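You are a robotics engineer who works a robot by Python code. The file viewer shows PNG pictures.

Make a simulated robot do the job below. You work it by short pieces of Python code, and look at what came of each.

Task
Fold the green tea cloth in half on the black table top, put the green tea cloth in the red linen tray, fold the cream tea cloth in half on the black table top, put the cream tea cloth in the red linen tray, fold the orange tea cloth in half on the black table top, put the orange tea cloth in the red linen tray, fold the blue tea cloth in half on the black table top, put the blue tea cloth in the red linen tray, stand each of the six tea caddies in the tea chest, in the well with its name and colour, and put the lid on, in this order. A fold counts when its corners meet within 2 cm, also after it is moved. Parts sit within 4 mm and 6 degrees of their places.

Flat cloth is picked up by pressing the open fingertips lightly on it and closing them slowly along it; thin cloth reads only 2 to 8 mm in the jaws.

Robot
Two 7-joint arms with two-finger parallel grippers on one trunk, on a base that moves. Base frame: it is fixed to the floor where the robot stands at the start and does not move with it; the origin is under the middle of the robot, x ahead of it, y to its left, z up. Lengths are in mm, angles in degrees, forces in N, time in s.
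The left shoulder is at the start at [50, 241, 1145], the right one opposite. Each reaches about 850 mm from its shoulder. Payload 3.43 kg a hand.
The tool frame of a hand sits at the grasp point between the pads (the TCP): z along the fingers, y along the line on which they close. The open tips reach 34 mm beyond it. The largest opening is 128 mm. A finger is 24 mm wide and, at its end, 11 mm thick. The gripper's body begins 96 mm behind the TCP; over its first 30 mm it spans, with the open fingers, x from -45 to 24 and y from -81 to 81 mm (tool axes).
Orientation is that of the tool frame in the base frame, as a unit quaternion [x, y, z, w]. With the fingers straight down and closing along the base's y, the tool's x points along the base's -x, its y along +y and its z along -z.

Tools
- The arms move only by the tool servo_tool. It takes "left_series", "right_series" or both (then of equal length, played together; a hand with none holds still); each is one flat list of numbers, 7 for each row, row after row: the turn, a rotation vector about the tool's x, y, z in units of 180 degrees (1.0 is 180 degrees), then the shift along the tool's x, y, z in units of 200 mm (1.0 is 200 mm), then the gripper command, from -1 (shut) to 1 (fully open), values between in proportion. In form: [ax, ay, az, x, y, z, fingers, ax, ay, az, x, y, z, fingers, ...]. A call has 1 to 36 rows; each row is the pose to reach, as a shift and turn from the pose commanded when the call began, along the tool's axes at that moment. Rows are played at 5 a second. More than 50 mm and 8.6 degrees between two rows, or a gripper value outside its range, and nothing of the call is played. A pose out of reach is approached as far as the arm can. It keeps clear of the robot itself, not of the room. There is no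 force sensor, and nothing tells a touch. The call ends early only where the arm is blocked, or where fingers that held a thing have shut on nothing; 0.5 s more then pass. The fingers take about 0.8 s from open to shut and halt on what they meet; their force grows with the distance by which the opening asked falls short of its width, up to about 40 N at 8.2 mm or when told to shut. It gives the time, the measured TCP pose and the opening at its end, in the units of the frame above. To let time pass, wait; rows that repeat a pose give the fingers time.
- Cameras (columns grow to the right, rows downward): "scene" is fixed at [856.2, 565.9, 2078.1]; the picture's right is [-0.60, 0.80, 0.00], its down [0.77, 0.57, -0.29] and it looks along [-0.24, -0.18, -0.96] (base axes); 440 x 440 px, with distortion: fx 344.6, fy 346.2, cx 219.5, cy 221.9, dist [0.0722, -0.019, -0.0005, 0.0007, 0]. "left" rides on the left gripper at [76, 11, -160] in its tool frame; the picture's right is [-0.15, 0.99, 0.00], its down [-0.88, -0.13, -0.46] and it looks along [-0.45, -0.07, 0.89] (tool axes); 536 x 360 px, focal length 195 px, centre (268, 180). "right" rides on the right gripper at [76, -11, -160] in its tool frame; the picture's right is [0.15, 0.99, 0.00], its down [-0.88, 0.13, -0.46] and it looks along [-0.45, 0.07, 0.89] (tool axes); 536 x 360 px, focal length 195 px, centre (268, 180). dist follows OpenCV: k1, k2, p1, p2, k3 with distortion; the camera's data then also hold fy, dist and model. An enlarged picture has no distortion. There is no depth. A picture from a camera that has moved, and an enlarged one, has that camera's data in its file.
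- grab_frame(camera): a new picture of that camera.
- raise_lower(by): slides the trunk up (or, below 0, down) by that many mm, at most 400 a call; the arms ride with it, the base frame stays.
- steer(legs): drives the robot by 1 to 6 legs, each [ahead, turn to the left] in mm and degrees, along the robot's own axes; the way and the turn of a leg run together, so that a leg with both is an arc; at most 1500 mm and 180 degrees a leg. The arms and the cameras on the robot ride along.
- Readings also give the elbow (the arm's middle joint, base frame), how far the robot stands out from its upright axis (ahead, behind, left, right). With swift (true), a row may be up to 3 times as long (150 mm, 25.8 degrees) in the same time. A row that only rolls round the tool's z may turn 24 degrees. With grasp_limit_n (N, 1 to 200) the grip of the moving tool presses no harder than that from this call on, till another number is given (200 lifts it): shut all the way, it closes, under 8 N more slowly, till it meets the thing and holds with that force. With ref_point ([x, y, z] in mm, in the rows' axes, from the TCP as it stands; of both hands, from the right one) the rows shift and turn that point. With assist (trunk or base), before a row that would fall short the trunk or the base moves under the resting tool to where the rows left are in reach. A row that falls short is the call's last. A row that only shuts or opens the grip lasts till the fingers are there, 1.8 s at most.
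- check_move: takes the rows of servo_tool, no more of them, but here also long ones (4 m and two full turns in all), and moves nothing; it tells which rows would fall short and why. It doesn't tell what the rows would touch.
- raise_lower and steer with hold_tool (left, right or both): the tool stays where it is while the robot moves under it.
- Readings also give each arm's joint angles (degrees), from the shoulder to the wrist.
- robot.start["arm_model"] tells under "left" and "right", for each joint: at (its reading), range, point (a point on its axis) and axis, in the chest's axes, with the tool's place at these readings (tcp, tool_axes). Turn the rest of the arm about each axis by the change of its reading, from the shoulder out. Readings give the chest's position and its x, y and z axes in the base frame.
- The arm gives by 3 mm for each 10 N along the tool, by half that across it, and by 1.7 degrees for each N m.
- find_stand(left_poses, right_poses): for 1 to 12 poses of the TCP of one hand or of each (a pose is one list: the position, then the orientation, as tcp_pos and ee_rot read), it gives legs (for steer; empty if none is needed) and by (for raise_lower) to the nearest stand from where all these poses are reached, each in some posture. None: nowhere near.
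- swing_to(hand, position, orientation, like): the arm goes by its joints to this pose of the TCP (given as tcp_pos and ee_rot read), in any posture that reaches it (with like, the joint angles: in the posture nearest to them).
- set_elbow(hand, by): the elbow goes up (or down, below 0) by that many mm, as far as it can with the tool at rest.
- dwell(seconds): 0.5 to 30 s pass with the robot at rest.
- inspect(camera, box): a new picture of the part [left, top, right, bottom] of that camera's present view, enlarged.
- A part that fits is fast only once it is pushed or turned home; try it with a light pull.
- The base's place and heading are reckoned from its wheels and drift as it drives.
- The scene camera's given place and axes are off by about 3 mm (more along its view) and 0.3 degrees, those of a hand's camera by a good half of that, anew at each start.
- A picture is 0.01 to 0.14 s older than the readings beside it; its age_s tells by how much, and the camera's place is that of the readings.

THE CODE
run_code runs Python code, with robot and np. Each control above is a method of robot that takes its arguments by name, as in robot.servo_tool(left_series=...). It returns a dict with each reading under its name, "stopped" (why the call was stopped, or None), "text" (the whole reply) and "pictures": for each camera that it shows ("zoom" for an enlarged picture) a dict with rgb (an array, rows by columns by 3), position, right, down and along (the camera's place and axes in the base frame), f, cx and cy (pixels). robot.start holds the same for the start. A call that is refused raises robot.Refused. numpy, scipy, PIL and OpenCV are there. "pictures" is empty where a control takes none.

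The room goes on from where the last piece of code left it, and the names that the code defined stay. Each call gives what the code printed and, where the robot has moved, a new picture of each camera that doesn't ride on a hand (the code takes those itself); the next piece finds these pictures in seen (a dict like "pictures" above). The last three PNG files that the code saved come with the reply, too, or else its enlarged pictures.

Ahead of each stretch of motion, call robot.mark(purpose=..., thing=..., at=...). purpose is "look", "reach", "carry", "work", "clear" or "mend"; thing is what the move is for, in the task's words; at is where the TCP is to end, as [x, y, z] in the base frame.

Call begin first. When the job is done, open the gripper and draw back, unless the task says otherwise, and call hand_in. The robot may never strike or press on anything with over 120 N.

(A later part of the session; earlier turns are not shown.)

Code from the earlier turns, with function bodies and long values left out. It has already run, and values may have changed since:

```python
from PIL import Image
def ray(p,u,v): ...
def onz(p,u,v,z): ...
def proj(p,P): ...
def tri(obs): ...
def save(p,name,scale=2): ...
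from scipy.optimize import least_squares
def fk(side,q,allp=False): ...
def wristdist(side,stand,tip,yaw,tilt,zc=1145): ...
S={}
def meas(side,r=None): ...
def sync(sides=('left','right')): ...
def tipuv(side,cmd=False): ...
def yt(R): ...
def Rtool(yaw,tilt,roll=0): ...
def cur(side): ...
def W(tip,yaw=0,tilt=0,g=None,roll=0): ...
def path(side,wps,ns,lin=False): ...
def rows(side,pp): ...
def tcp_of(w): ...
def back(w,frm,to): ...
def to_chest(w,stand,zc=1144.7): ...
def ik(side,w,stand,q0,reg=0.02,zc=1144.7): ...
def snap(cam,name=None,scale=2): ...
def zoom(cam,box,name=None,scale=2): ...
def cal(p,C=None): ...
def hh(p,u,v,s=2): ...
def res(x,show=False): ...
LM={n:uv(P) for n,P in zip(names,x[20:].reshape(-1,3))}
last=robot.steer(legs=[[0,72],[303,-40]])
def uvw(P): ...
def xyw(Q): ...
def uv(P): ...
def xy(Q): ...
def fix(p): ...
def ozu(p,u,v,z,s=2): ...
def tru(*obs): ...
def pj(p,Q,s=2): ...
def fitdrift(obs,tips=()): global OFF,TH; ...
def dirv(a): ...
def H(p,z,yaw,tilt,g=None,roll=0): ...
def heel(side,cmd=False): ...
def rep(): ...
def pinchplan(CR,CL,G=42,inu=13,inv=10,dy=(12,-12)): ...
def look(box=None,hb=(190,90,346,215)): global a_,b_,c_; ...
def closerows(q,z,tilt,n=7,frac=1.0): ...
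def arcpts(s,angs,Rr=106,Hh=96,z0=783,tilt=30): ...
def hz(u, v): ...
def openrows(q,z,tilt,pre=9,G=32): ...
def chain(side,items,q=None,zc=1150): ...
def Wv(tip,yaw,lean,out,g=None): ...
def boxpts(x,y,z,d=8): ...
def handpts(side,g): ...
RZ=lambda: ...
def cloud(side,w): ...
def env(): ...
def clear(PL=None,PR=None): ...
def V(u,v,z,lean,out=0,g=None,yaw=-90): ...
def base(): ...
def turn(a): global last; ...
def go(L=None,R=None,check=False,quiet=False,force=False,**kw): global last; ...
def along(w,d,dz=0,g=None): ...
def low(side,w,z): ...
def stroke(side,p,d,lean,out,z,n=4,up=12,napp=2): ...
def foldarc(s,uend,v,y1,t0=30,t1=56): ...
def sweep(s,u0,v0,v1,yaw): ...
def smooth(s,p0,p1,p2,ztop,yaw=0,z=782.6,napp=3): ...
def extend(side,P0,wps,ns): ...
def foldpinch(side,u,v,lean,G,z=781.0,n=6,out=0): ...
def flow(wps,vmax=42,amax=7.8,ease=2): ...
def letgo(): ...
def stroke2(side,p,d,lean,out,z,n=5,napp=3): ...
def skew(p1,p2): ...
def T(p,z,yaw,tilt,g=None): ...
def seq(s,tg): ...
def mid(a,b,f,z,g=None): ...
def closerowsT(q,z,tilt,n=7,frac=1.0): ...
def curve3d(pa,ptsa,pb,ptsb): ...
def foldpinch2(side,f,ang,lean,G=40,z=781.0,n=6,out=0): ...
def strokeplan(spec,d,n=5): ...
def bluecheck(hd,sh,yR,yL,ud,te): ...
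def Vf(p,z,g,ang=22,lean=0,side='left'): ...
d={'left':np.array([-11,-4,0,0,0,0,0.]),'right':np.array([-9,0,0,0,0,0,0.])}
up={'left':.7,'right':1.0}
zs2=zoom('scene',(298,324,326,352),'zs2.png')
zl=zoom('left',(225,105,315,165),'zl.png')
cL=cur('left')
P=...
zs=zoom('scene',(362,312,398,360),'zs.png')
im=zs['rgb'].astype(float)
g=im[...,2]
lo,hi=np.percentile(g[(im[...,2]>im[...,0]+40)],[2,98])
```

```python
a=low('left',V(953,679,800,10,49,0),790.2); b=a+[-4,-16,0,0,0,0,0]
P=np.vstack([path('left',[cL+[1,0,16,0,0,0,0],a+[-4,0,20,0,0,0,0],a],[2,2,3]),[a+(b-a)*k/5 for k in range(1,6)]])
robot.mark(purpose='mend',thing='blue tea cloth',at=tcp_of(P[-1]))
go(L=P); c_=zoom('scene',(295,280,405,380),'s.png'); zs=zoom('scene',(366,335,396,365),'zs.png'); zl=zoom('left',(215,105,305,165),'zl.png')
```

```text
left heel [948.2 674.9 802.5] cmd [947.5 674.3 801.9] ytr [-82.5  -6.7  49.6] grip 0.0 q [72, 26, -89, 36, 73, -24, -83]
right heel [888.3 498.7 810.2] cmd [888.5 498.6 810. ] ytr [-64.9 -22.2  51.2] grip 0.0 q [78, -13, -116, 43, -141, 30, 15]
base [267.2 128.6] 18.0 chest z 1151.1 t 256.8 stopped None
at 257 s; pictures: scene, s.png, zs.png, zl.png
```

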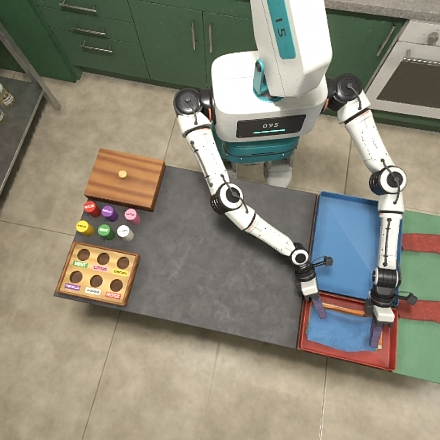

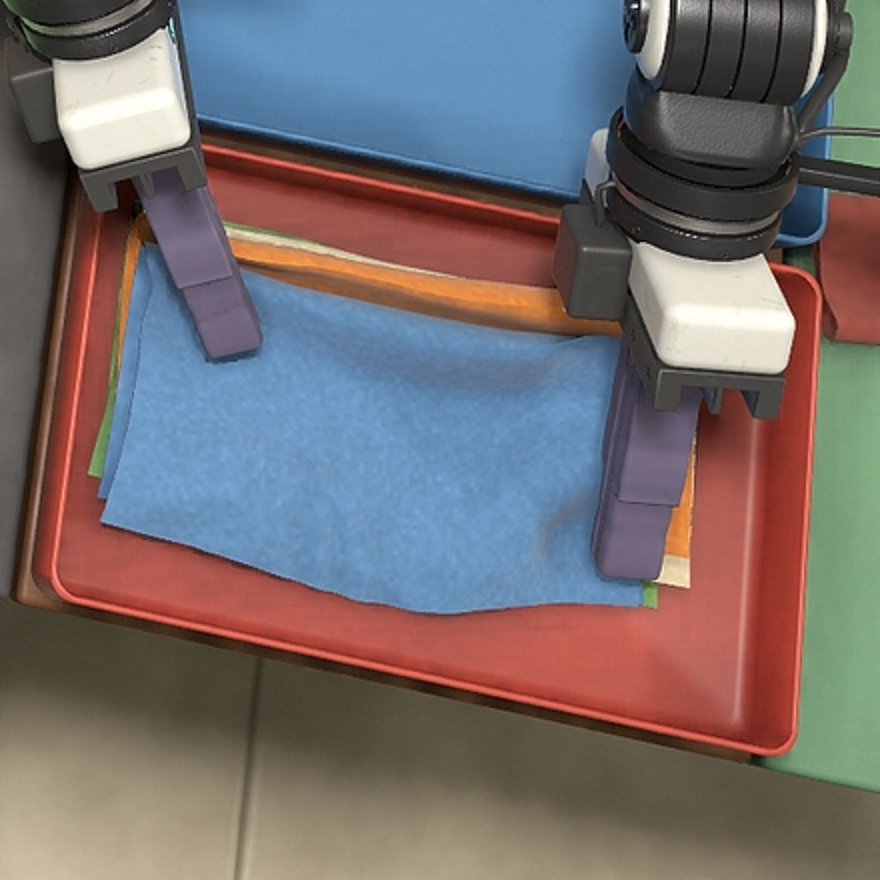

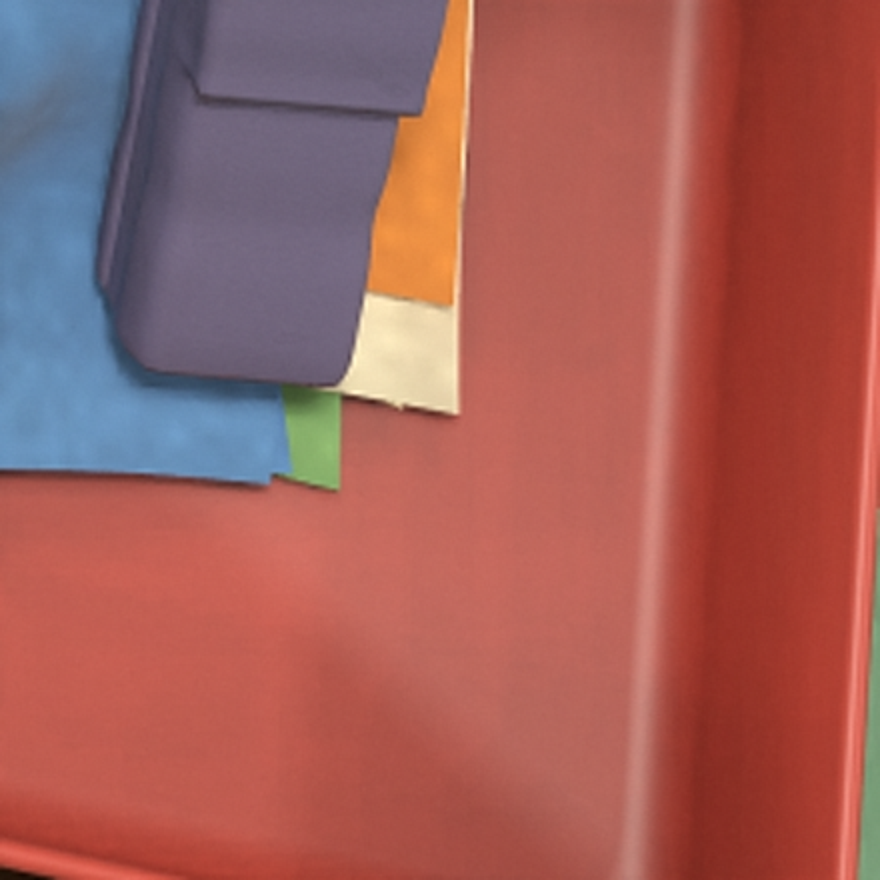

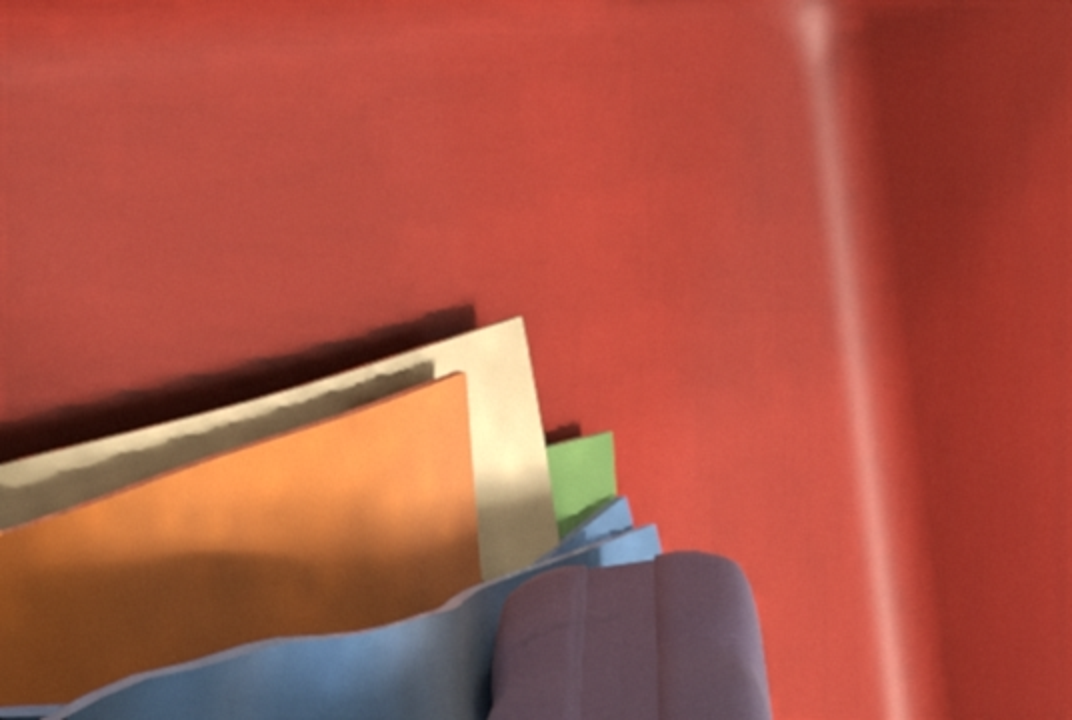

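```python
print('blue L top',tru((zl,653,525),(zs,270,485)),'bot',tru((zl,624,497),(zs,291,475)))
zc=zoom('scene',(68,195,140,245),'zc.png'); zw=zoom('scene',(52,236,146,312),'zw.png'); zd=zoom('scene',(80,140,172,218),'zd.png')
```

```text
blue L top (array([966.2, 674.3, 789.7]), [0.11567844431901257, 0.11567844431890736]) bot (array([964.6, 677.4, 788. ]), [0.08671659235171873, 0.08671659235178718])
at 257 s; pictures: zc.png, zw.png, zd.png
```

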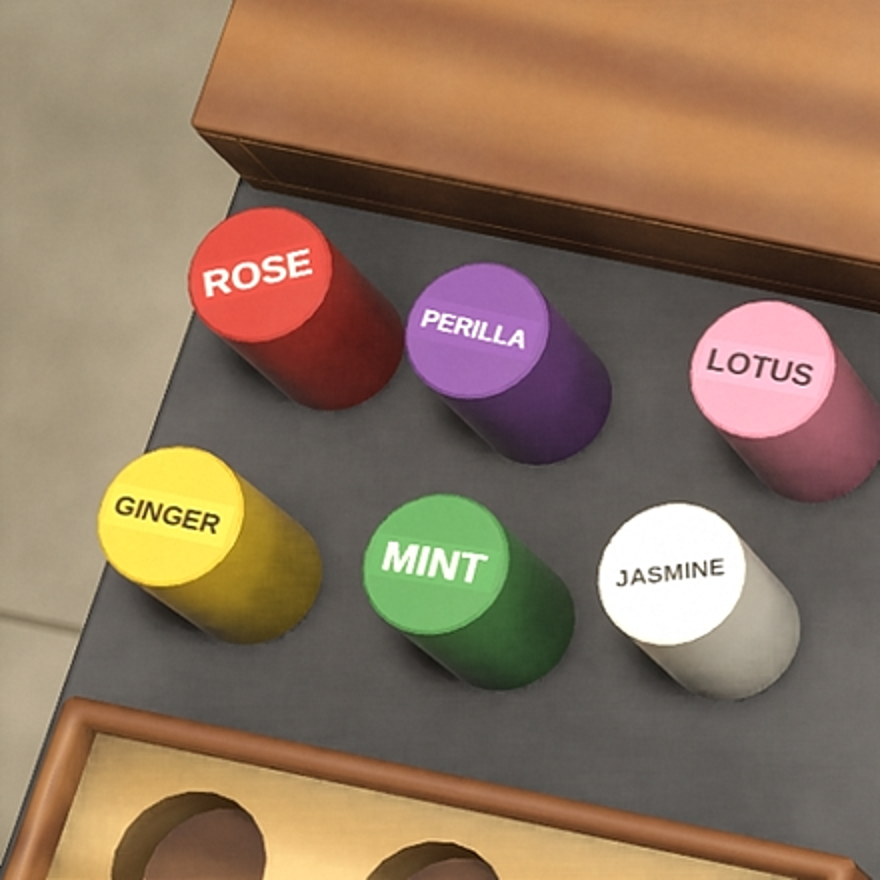

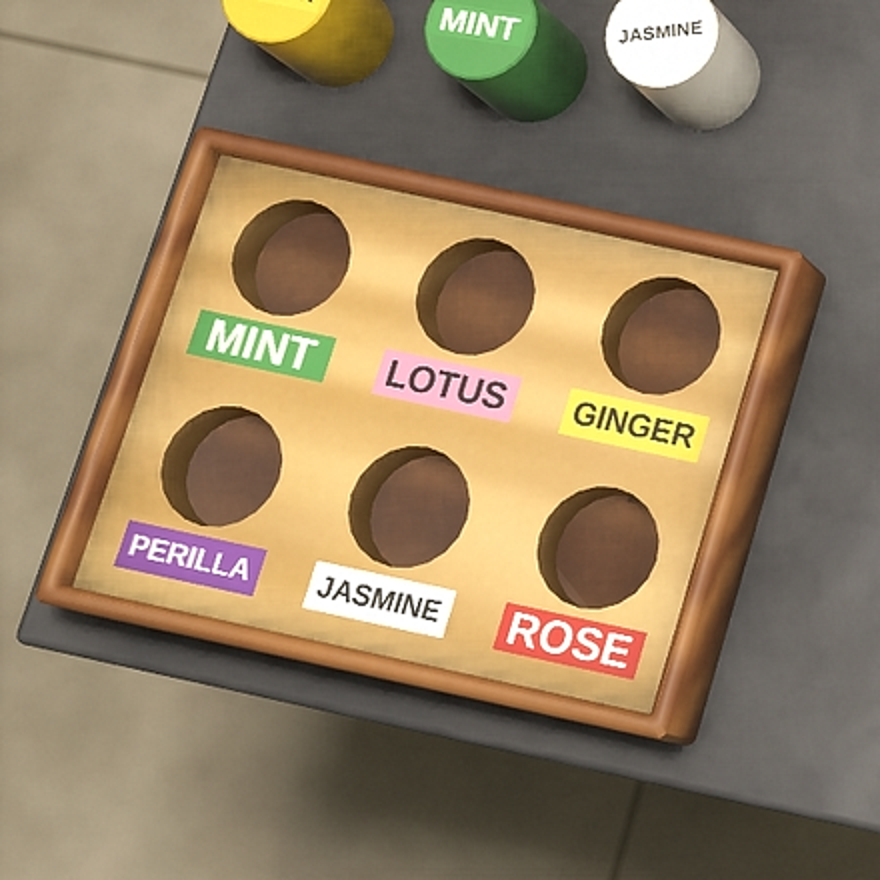

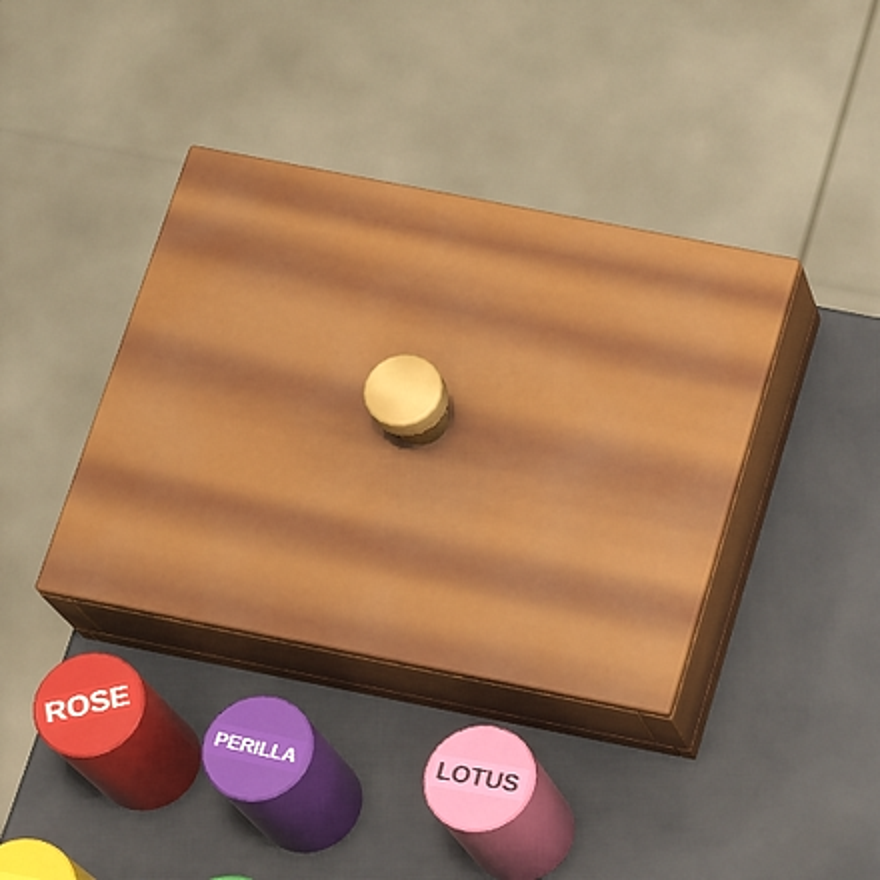

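```python
from scipy.ndimage import map_coordinates, gaussian_filter
def circ(p,c,z,r,span=3.0,n=120,mask=None,show=None,it=2):
    """fit a level circle near centre c, radius r at height z to the picture's edges"""
    q=fix(p); im=gaussian_filter(q['rgb'].astype(float),(.7,.7,0)); c=np.array(c[:2],float)
    for k in range(it):
        pts=[];wt=[]
        for a in np.linspace(0,360,n,endpoint=False):
            if mask is not None and not mask(a): continue
            rr=r+np.linspace(-span,span,41); Q=np.c_[c+np.outer(rr,dirv(a)),np.full(41,z)]
            px=np.array([proj(q,x) for x in Q[[0,20,40]]]); px=np.c_[np.interp(range(41),[0,20,40],px[:,0]),np.interp(range(41),[0,20,40],px[:,1])]-.5
            if px.min()<1 or px[:,0].max()>im.shape[1]-2 or px[:,1].max()>im.shape[0]-2: continue
            v=np.array([map_coordinates(im[...,ch],[px[:,1],px[:,0]],order=1) for ch in range(3)]); g=np.linalg.norm(v[:,4:]-v[:,:-4],axis=0); j=g.argmax()
            if 0<j<len(g)-1 and g[j]>6:
                lo,hi=max(0,j-3),min(len(g),j+4); jj=(g[lo:hi]**2*np.arange(lo,hi)).sum()/(g[lo:hi]**2).sum()
                pts.append(c+dirv(a)*np.interp(jj+2,range(41),rr))
        pts=np.array(pts); s=least_squares(lambda x:np.linalg.norm(pts-x[:2],axis=1)-x[2],np.r_[c,r],loss='cauchy',f_scale=.25)
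        c,r=s.x[:2],s.x[2]; span=min(span,2.0)
    return np.r_[c,z],r,(np.abs(s.fun)<.5).sum(),len(pts)
NAMES=['jasmine','mint','ginger','lotus','perilla','rose']
for k in NAMES: print(k,circ(zc,LM[k],848.4,20),'| well',circ(zw,LM['w_'+k],811.6,22))
lab={'rose':((204,283),(312,264)),'perilla':((421,317),(525,339)),'lotus':((708,360),(813,375)),'ginger':((115,505),(221,525)),'mint':((384,555),(488,570)),'jasmine':((616,578),(724,567))}
LA={}
for k,(a,b) in lab.items():
    d=ozu(zc,*b,848.4)-ozu(zc,*a,848.4); LA[k]=np.degrees(np.arctan2(d[1],d[0]))-90
d=ozu(zw,521,376,811.6)-ozu(zw,384,349,811.6); print({k:round(v,1) for k,v in LA.items()},'well label',np.degrees(np.arctan2(d[1],d[0]))-90)
```

```text
jasmine (array([ 741.9, -281.8,  848.4]), np.float64(21.92247311680009), np.int64(120), 120) | well (array([ 935.7, -335.9,  811.6]), np.float64(23.218645724712065), np.int64(117), 120)
mint (array([ 753.2, -351.9,  848.4]), np.float64(21.687900572968566), np.int64(120), 120) | well (array([ 851.6, -411.4,  811.6]), np.float64(23.220701293925142), np.int64(120), 120)
ginger (array([ 754.8, -434.7,  848.4]), np.float64(21.798327677741412), np.int64(119), 120) | well (array([ 852.1, -259.7,  811.6]), np.float64(23.188244488820164), np.int64(120), 120)
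lotus (array([ 674.2, -273.1,  848.4]), np.float64(21.839529535090744), np.int64(120), 120) | well (array([ 851.8, -335.6,  811.6]), np.float64(23.21325265218098), np.int64(119), 120)
perilla (array([ 679.7, -361.9,  848.4]), np.float64(21.69371724984152), np.int64(117), 120) | well (array([ 935.4, -411.7,  811.6]), np.float64(23.207737155691717), np.int64(120), 120)
rose (array([ 675.5, -432.7,  848.4]), np.float64(21.896621004542723), np.int64(113), 119) | well (array([ 935.9, -260. ,  811.6]), np.float64(23.171065166157046), np.int64(120), 120)
{'rose': np.float64(22.3), 'perilla': np.float64(-0.8), 'lotus': np.float64(3.1), 'ginger': np.float64(0.7), 'mint': np.float64(3.2), 'jasmine': np.float64(17.7)} well label 0.6222183506082501
at 257 s; pictures: none, as the robot has not moved
```

```python
CAD={k:circ(zc,LM[k],848.4,21.8)[0] for k in NAMES}; WELL={k:circ(zw,LM['w_'+k],811.6,23.2)[0] for k in NAMES}
yp=-25.; tc=15.
def pickw(k,z,g): return W((CAD[k][0],CAD[k][1],z),yp+LA[k]-0.6,tc,g)
cL,cR=cur('left'),cur('right'); eR=pickw('jasmine',876,60); eL=V(800,610,935,5,25,70)
P=flow({'right':[cR+[2,0,35,0,0,0,0],mid(cR,eR,.08,880,0),mid(cR,eR,.4,915,20),mid(cR,eR,.8,915,60),mid(cR,eR,.97,898,60),eR]},vmax=48,amax=8.2)
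n=len(P['right']); PL=path('left',[cL+[0,0,4,0,0,0,0],cL+[-2,0,45,0,0,0,0],mid(cL,eL,.5,905,20),eL],[1,3,4,4]); PL=np.vstack([PL,[PL[-1]]*(n-len(PL))])
print(n); clear(PL,P['right']); go(L=PL,R=P['right'],check=True)
seqR=[cR+[0,0,90,0,0,0,0]]
for k in NAMES: seqR+=[pickw(k,824,60),pickw(k,910,40),W((*WELL[k][:2],915),yp,tc,40),W((*WELL[k][:2],830),yp,tc,40)]
go(R=np.array(seqR),check=True)
qn={s:np.array(last[s+'_joint angles']) for s in S}
_=chain('right',[('m',w,base()) for w in P['right'][3::4]]+[(k,w,base()) for k in NAMES for w in (pickw(k,824,60),W((*WELL[k][:2],830),yp,tc,40))])
```

```text
19
min hand-hand, left-room, right-room, lowest z: [ 89.7  12.4  25.7 794.2] rows [0 0 0 0]
left 19 rows, max step [28.8  4. ]
right 19 rows, max step [47.7  5.7]
every row is in reach
right 25 rows, max step [766.1  84.8]
Traceback (most recent call last):
  File "code193", line 10, in <module>
    go(R=np.array(seqR),check=True)
    ~~^^^^^^^^^^^^^^^^^^^^^^^^^^^^^
  File "code60", line 9, in go
    t=robot.check_move(**a)['text']
      ~~~~~~~~~~~~~~~~^^^^^
Refused: row 25 goes too far
at 257 s; pictures: scene
```

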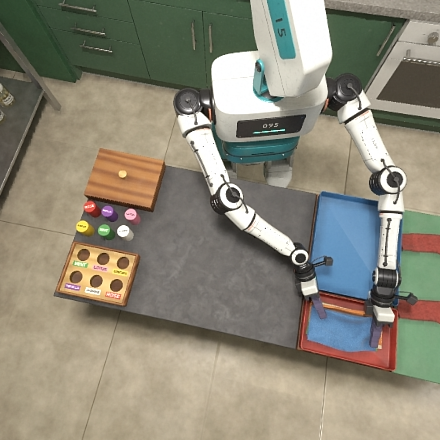

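```python
go(R=np.array(seqR[:13]),check=True); go(R=np.array(seqR[:2]+seqR[13:]),check=True)
qn={s:np.array(last[s+'_joint angles']) for s in S}
_=chain('right',[('m',w,base()) for w in P['right'][3::4]]+[(k,w,base()) for k in NAMES for w in (pickw(k,824,60),W((*WELL[k][:2],830),yp,tc,40))])
```

```text
right 13 rows, max step [766.1  84.8]
every row is in reach
right 14 rows, max step [766.1  84.8]
right hand would fall short: row 11, 12 (row 11: joint 7 at its end (1 is at the shoulder); short by 42.0 mm and 4.0 degrees; another posture of the arm reaches the last pose; with assist the robot looks for a place from which the rows are in reach)
right m [100, 11, -119, 82, -123, 33, 2] err 0.0 wrist 488
right m [108, 42, -115, 104, -92, 43, -52] err 0.0 wrist 406
right m [116, 69, -117, 115, -84, 65, -90] err 0.0 wrist 363
right m [117, 97, -110, 120, -94, 87, -124] err 0.0 wrist 339
right jasmine [110, 111, -117, 119, -109, 74, -143] err 0.0 wrist 346
right jasmine [98, 73, -113, 66, -90, 64, -143] err 0.0 wrist 535
right mint [95, 110, -106, 108, -105, 69, -137] err 0.0 wrist 389
right mint [96, 92, -106, 78, -96, 66, -150] err 0.0 wrist 501
right ginger [94, 110, -104, 94, -100, 67, -151] err 0.0 wrist 445
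right ginger [93, 85, -104, 98, -104, 71, -121] err 0.0 wrist 429
right lotus [89, 118, -104, 133, -113, 71, -120] err 0.0 wrist 281
right lotus [91, 90, -102, 90, -101, 69, -135] err 0.0 wrist 460
right perilla [87, 122, -102, 120, -107, 66, -135] err 0.0 wrist 341
right perilla [85, 74, -96, 50, -89, 66, -160] err 0.0 wrist 570
right rose [69, 124, -94, 107, -90, 51, -172] err 20.9 wrist 394
right rose [82, 71, -91, 75, -102, 72, -131] err 0.0 wrist 508
at 257 s; pictures: scene
```

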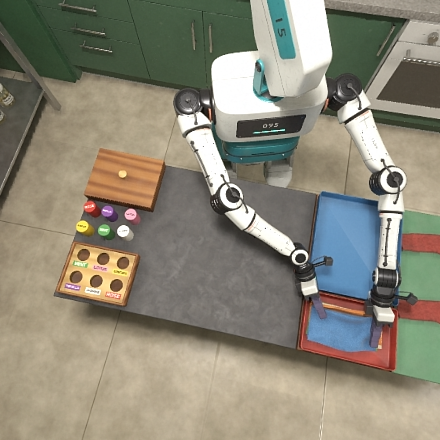

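```python
yp=-45.
seqR=[cR+[0,0,90,0,0,0,0]]
for k in NAMES: seqR+=[pickw(k,824,60),pickw(k,910,40),W((*WELL[k][:2],915),yp,tc,40),W((*WELL[k][:2],830),yp,tc,40)]
go(R=np.array(seqR[:13]),check=True); go(R=np.array(seqR[:2]+seqR[13:]),check=True)
eR=pickw('jasmine',876,60)
P=flow({'right':[cR+[2,0,35,0,0,0,0],mid(cR,eR,.08,880,0),mid(cR,eR,.4,915,20),mid(cR,eR,.8,915,60),mid(cR,eR,.97,898,60),eR]},vmax=48,amax=8.2)
n=len(P['right']); PL=path('left',[cL+[0,0,4,0,0,0,0],cL+[-2,0,45,0,0,0,0],mid(cL,eL,.5,905,20),eL],[1,3,4,4]); PL=np.vstack([PL,[PL[-1]]*(n-len(PL))])
clear(PL,P['right'])
robot.mark(purpose='reach',thing='jasmine tea caddy',at=tcp_of(pickw('jasmine',824,60)))
go(L=PL,R=P['right'])
c_=zoom('scene',(295,280,405,380),'s.png'); zl=zoom('left',(190,60,400,250),'zl.png'); fr=snap('right','fr.png')
```

```text
right 13 rows, max step [763.1  73.3]
every row is in reach
right 14 rows, max step [763.1  73.3]
every row is in reach
min hand-hand, left-room, right-room, lowest z: [ 89.7  12.4  25.4 794.2] rows [ 0  0 18  0]
left heel [799.8 621.6 937.3] cmd [799.6 621.5 936.9] ytr [-88.   -4.7  25. ] grip 70.4 q [94, 47, -91, 79, 81, -70, -73]
right heel [ 732.3 -276.8  872.3] cmd [ 732.  -276.6  873. ] ytr [-27.8  14.8   0.1] grip 59.2 q [123, 108, -119, 121, -110, 90, -120]
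base [267.3 128.6] 18.0 chest z 1151.2 t 260.9 stopped None
at 261 s; pictures: scene, s.png, zl.png, fr.png
```

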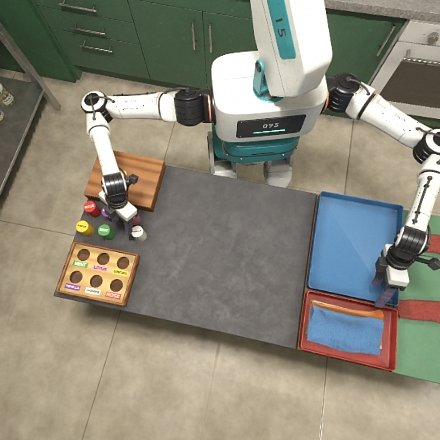

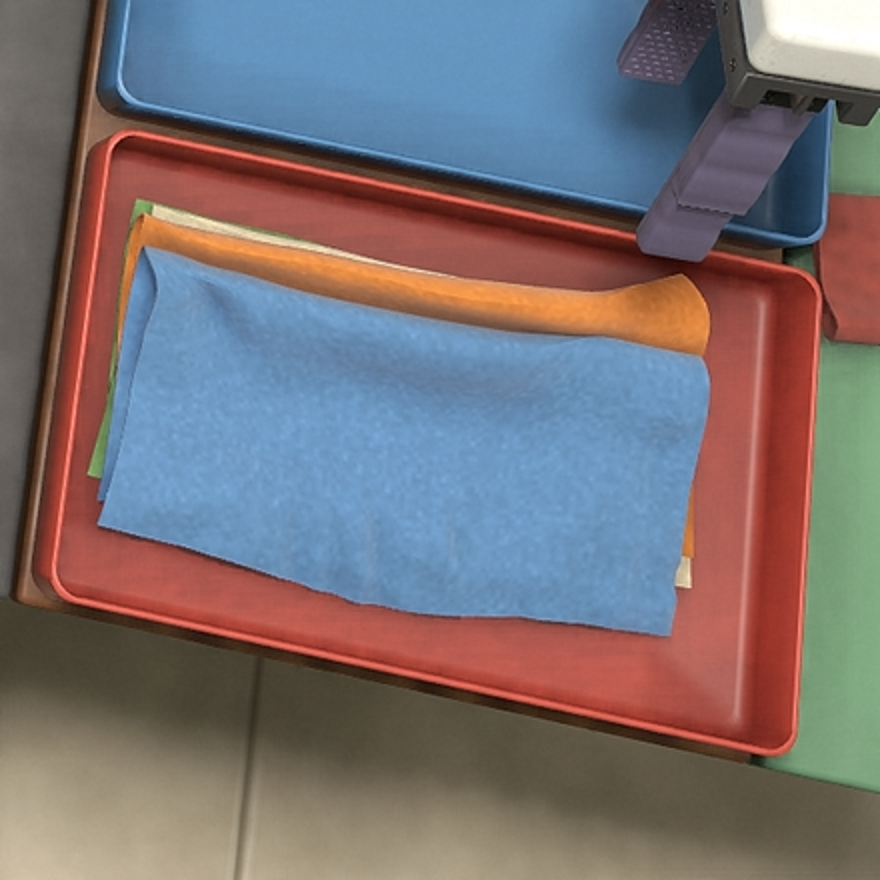

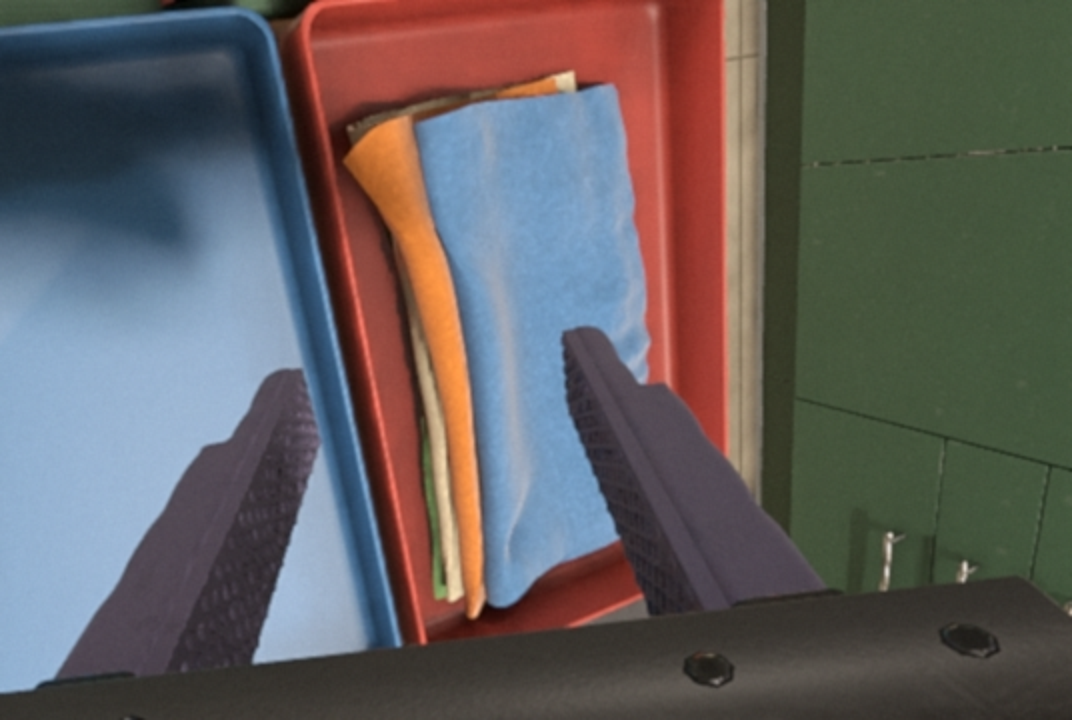

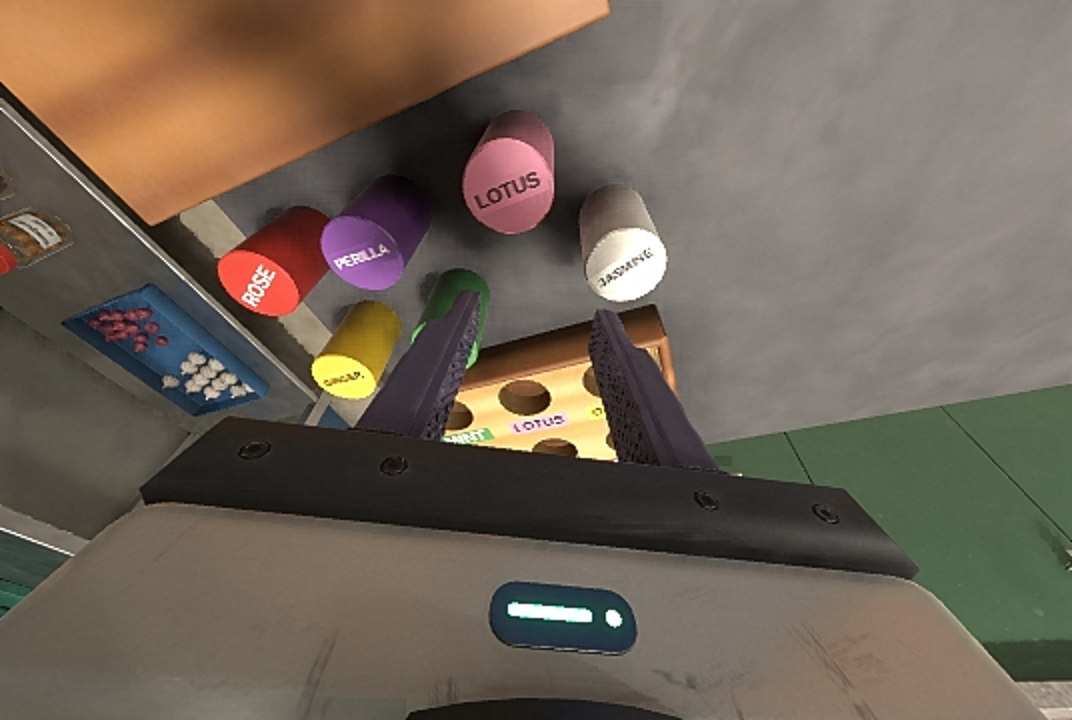

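```python
print(last['text'])
zc2=zoom('scene',(68,185,168,255),'zc.png'); zr=zoom('right',(220,40,360,170),'zr.png')
for k in NAMES: print(k,pj(fr,CAD[k]))
print('blue top L',tru((zl,612,83),(c_,670,635)), 'R',ozu(c_,97,525,790),ozu(c_,97,500,792))
```

```text
clock: 260.9
left_tcp_pos: [435.5, 893.1, 967.1]
left_ee_rot: [0.513, 0.83, 0.206, 0.078]
left_grip_width: 70.4
left_joint angles: [94.2, 46.8, -91.4, 78.6, 81.0, -69.6, -73.1]
left_elbow: [66.0, 752.0, 1167.0]
right_tcp_pos: [772.0, 72.9, 908.1]
right_ee_rot: [0.019, 0.991, -0.002, 0.129]
right_grip_width: 59.2
right_joint angles: [122.8, 108.2, -118.7, 121.3, -109.7, 90.0, -120.1]
right_elbow: [539.0, -169.0, 1100.0]
left joints allow a turn about the tool's z of: [100.0, -240.0]
right joints allow a turn about the tool's z of: [300.0, -50.0]
trunk travel left (down, up): [-322.0, 79.0]
robot x, y, heading: [175.0, 237.3, 43.6]
stands out: [700.0, 280.0, 520.0, 600.0]
chest position: [176.4, 232.7, 1151.2]
chest axes: [[0.7268, 0.6868, 0.0001], [-0.6868, 0.7268, 0.0001], [0.0, -0.0001, 1.0]]
jasmine [536.6 293.3]
mint [440.1 336.9]
ginger [337.4 367.2]
lotus [505.5 170.6]
perilla [356.4 239.1]
rose [250.  270.1]
blue top L (array([974.8, 688.8, 789.7]), [0.0305121128251784, 0.030512112825129084]) R [980.1 443.7 790. ] [970.  441.9 792. ]
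at 261 s; pictures: zc.png, zr.png
```

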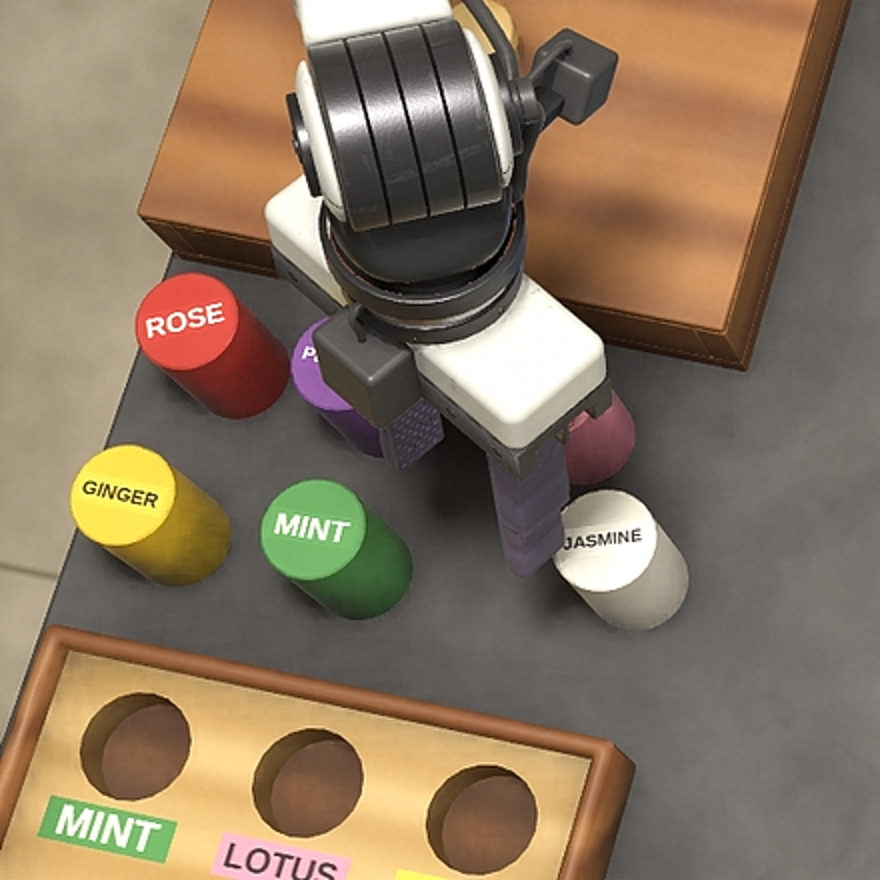

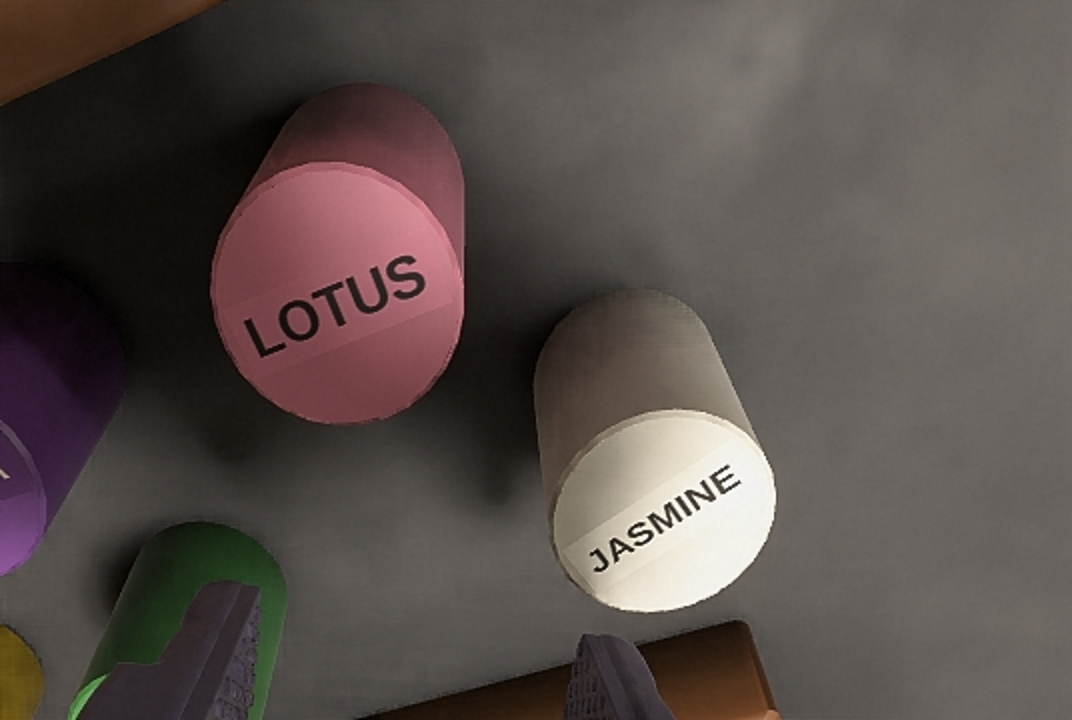

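```python
zw=zoom('scene',(52,236,146,312),'zw.png')
j0=ozu(zc2,604,540,848.4); CAD['jasmine']=circ(zc2,j0,848.4,21.8)[0]; print('jasmine',circ(zc2,j0,848.4,21.8))
for k in ('mint','ginger','rose'): print(k,circ(zc2,CAD[k],848.4,21.8)[0]-CAD[k])
for k in NAMES: print('well',k,circ(zw,WELL[k],811.6,23.2)[0]-WELL[k])
zq=zoom('right',(95,50,345,218),'zq.png'); zw2=zoom('right',(215,165,315,232),'zw2.png')
H0={}
for k,px in {'jasmine':(624,263),'lotus':(508,186),'perilla':(361,251),'rose':(258,283),'ginger':(343,376)}.items():
    r=circ(zq,ozu(fr,*px,848.4),848.4,21.8,span=2.5); H0[k]=r[0]; print(k,r,r[0]-CAD[k])
r=circ(zw2,ozu(fr,524,397,811.6),811.6,23.2); print('well lotus',r,r[0]-WELL['lotus'])
```

```text
jasmine (array([ 733.5, -231.5,  848.4]), np.float64(21.954082860789555), np.int64(102), 108)
mint [0.1 0.3 0. ]
ginger [0.2 0.2 0. ]
rose [0.1 0.2 0. ]
well jasmine [0. 0. 0.]
well mint [-0. -0.  0.]
well ginger [-0.  0.  0.]
well lotus [-0. -0.  0.]
well perilla [-0. -0.  0.]
well rose [-0.  0.  0.]
jasmine (array([ 741.1, -229.9,  848.4]), np.float64(21.671656820602074), np.int64(105), 120) [7.6 1.6 0. ]
lotus (array([ 682.3, -275.3,  848.4]), np.float64(21.971255569146365), np.int64(113), 120) [ 8.1 -2.2  0. ]
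perilla (array([ 688.4, -364.6,  848.4]), np.float64(21.973398229631062), np.int64(113), 119) [ 8.7 -2.7  0. ]
rose (array([ 684.8, -435.5,  848.4]), np.float64(22.041500823224556), np.int64(114), 119) [ 9.3 -2.9  0. ]
ginger (array([ 764.4, -437.2,  848.4]), np.float64(22.11841271394852), np.int64(113), 120) [ 9.7 -2.5  0. ]
well lotus (array([ 860.8, -336.9,  811.6]), np.float64(23.28941764191965), np.int64(119), 120) [ 9.  -1.3  0. ]
at 261 s; pictures: zw.png, zq.png, zw2.png
```

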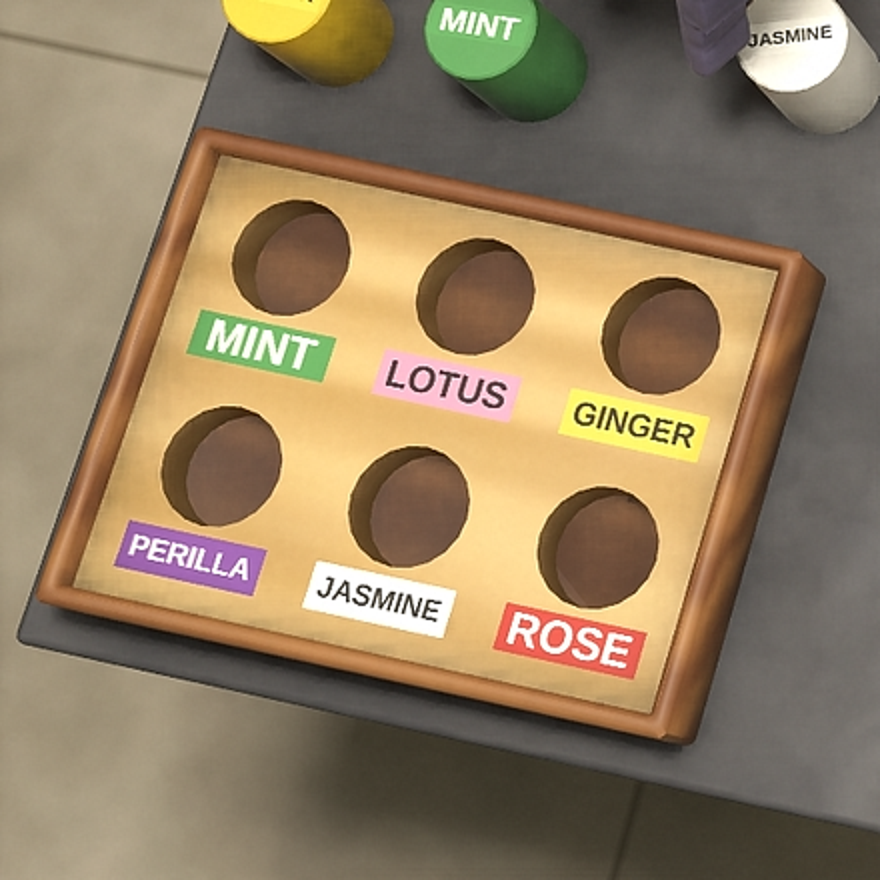

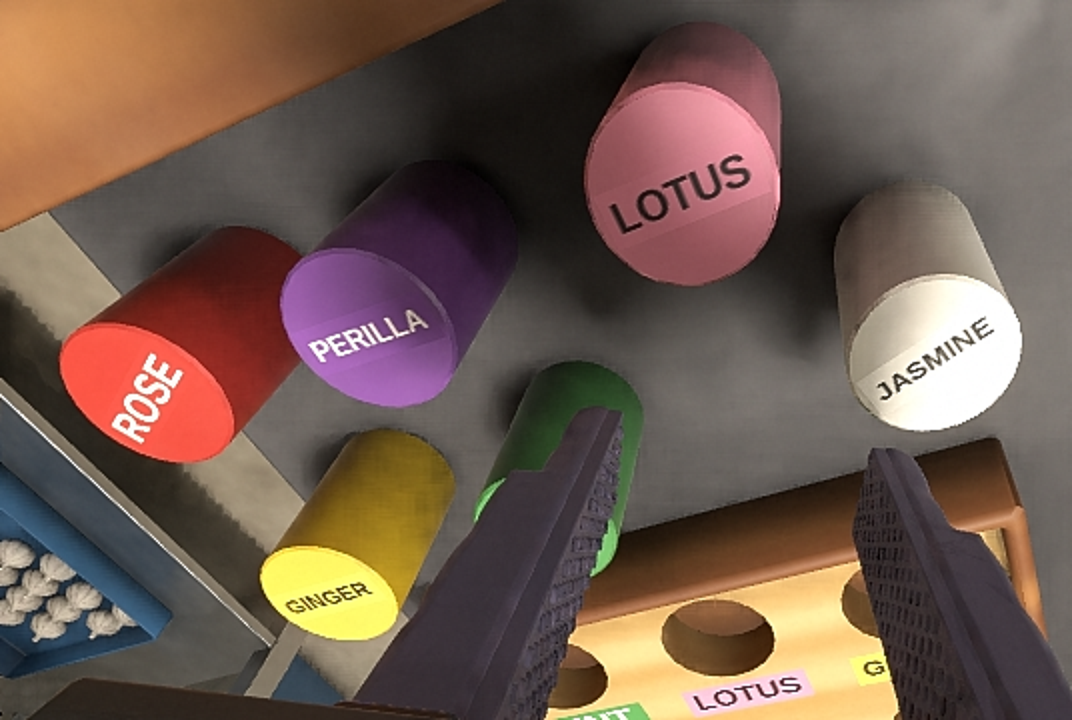

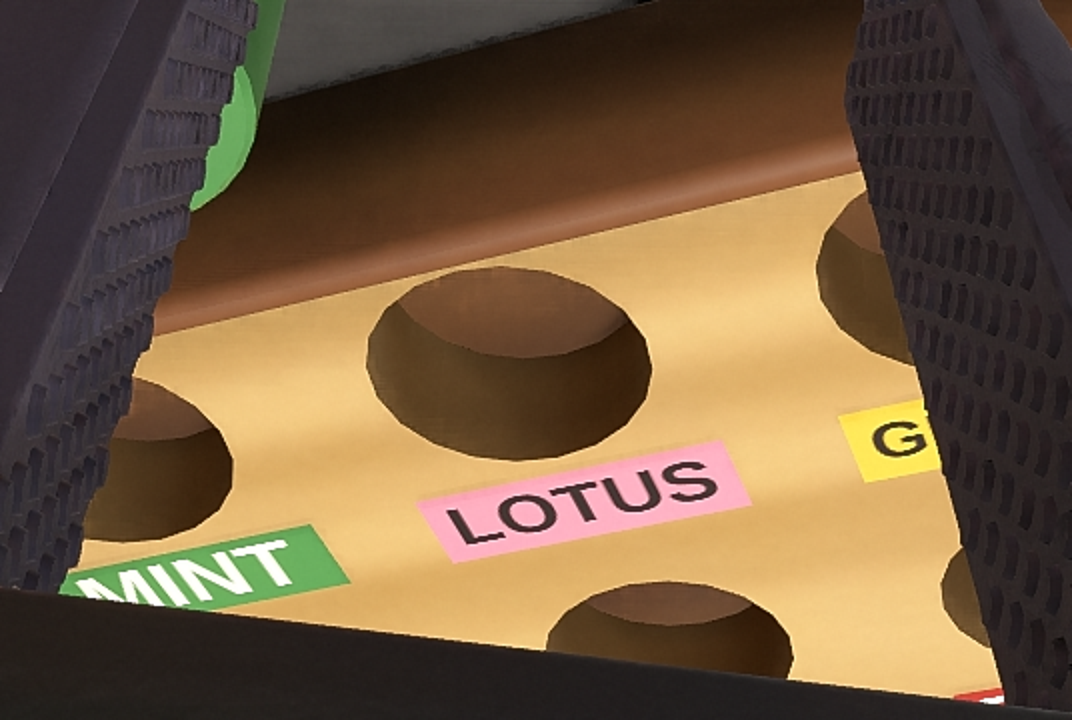

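```python
def px2(p,Q): 
    x=proj(fix(p),Q)*2-.5; return (p,x[0],x[1])
wl=circ(zw2,ozu(fr,524,397,811.6),811.6,23.2)[0]
obs=[px2(zq,H0[k])+(CAD[k],) for k in ('lotus','perilla','rose','ginger')]+[px2(zw2,wl)+(WELL['lotus'],)]
fitdrift(obs); rep()
zj=zoom('right',(280,85,345,160),'zj.png'); zjs=zoom('scene',(126,220,152,246),'zjs.png')
print(circ(zj,CAD['jasmine']+[0,2,0],848.4,21.8,span=3.5)); print(circ(zjs,CAD['jasmine'],848.4,21.8))
print('bottom, hand',circ(zj,CAD['jasmine']+[0,2,0],781.5,21.8,span=3.5,mask=lambda a:130<a<240))
print('bottom, scene',circ(zjs,CAD['jasmine'],781.5,21.8,mask=lambda a:a<140 or a>345))
```

```text
drift [-5.42, 5.45, 0.4] 
 [[ 0.1 -0.4  0.1]
 [ 0.1  0.1 -0. ]
 [ 0.1  0.2 -0.1]
 [-0.1  0.2 -0.3]
 [-0.2 -0.1 -0.1]]
left heel [797.8 623.4 937.3] cmd [797.6 623.2 936.9] ytr [-88.4  -4.7  25. ] grip 70.4 q [94, 47, -91, 79, 81, -70, -73]
right heel [ 724.1 -274.5  872.3] cmd [ 723.8 -274.3  873. ] ytr [-28.2  14.8   0.1] grip 59.2 q [123, 108, -119, 121, -110, 90, -120]
base [261.9 134. ] 17.6 chest z 1151.2 t 260.9 stopped None
(array([ 733.2, -227.8,  848.4]), np.float64(21.657088707723638), np.int64(98), 118)
(array([ 733.4, -231.6,  848.4]), np.float64(21.92081411194974), np.int64(103), 108)
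bottom, hand (array([ 733.1, -228.3,  781.5]), np.float64(22.066817591639772), np.int64(36), 36)
bottom, scene (array([ 733.4, -232.2,  781.5]), np.float64(21.855044477703096), np.int64(49), 51)
at 261 s; pictures: zj.png, zjs.png
```

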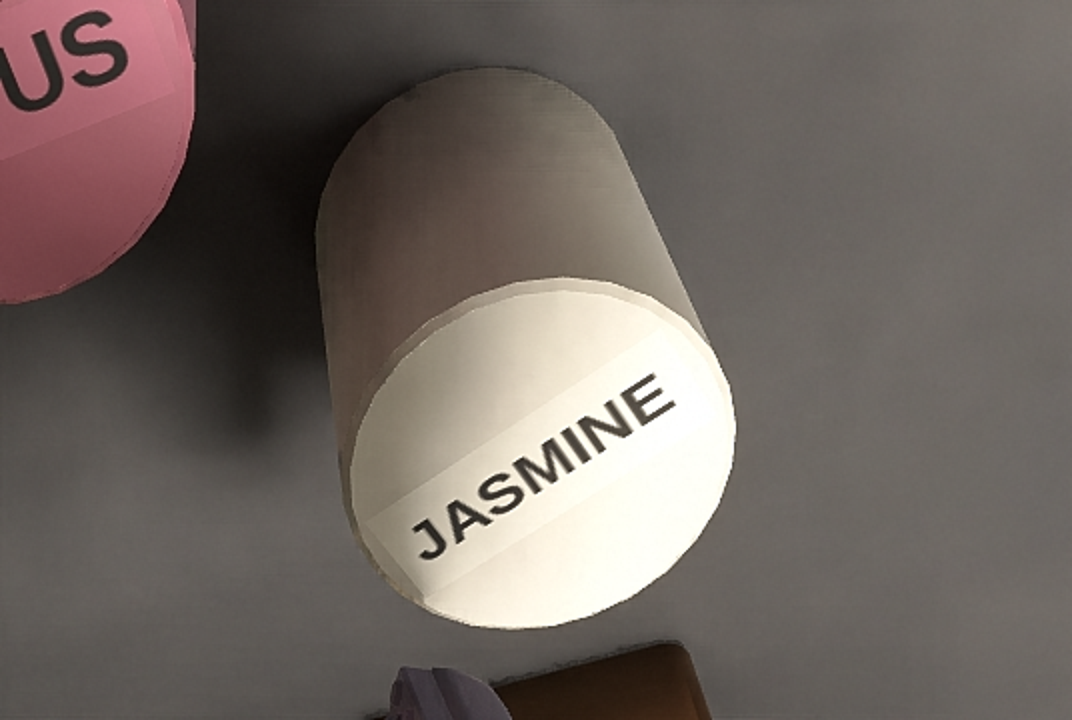

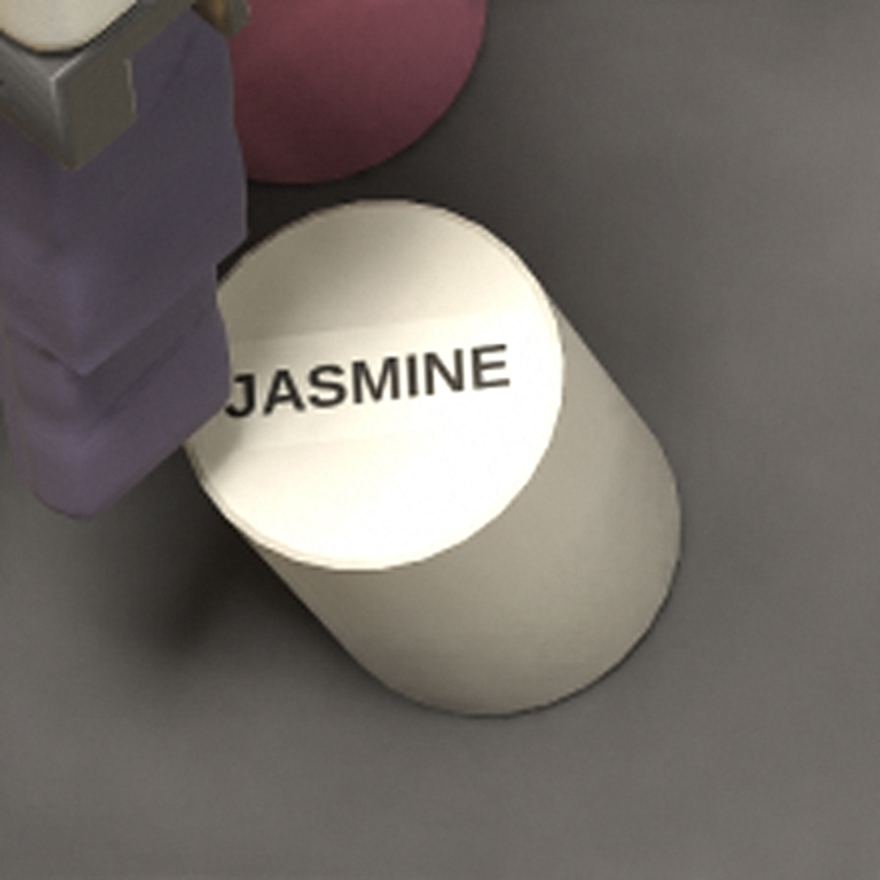

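```python
print(zj.get('age_s'),zjs.get('age_s'))
last=robot.dwell(seconds=0.8)
fr=snap('right','fr.png'); zc2=zoom('scene',(68,185,168,255),'zc.png'); print(last['clock'])
```

```text
0.039 0.088
262.0
at 262 s; pictures: scene, fr.png, zc.png
```

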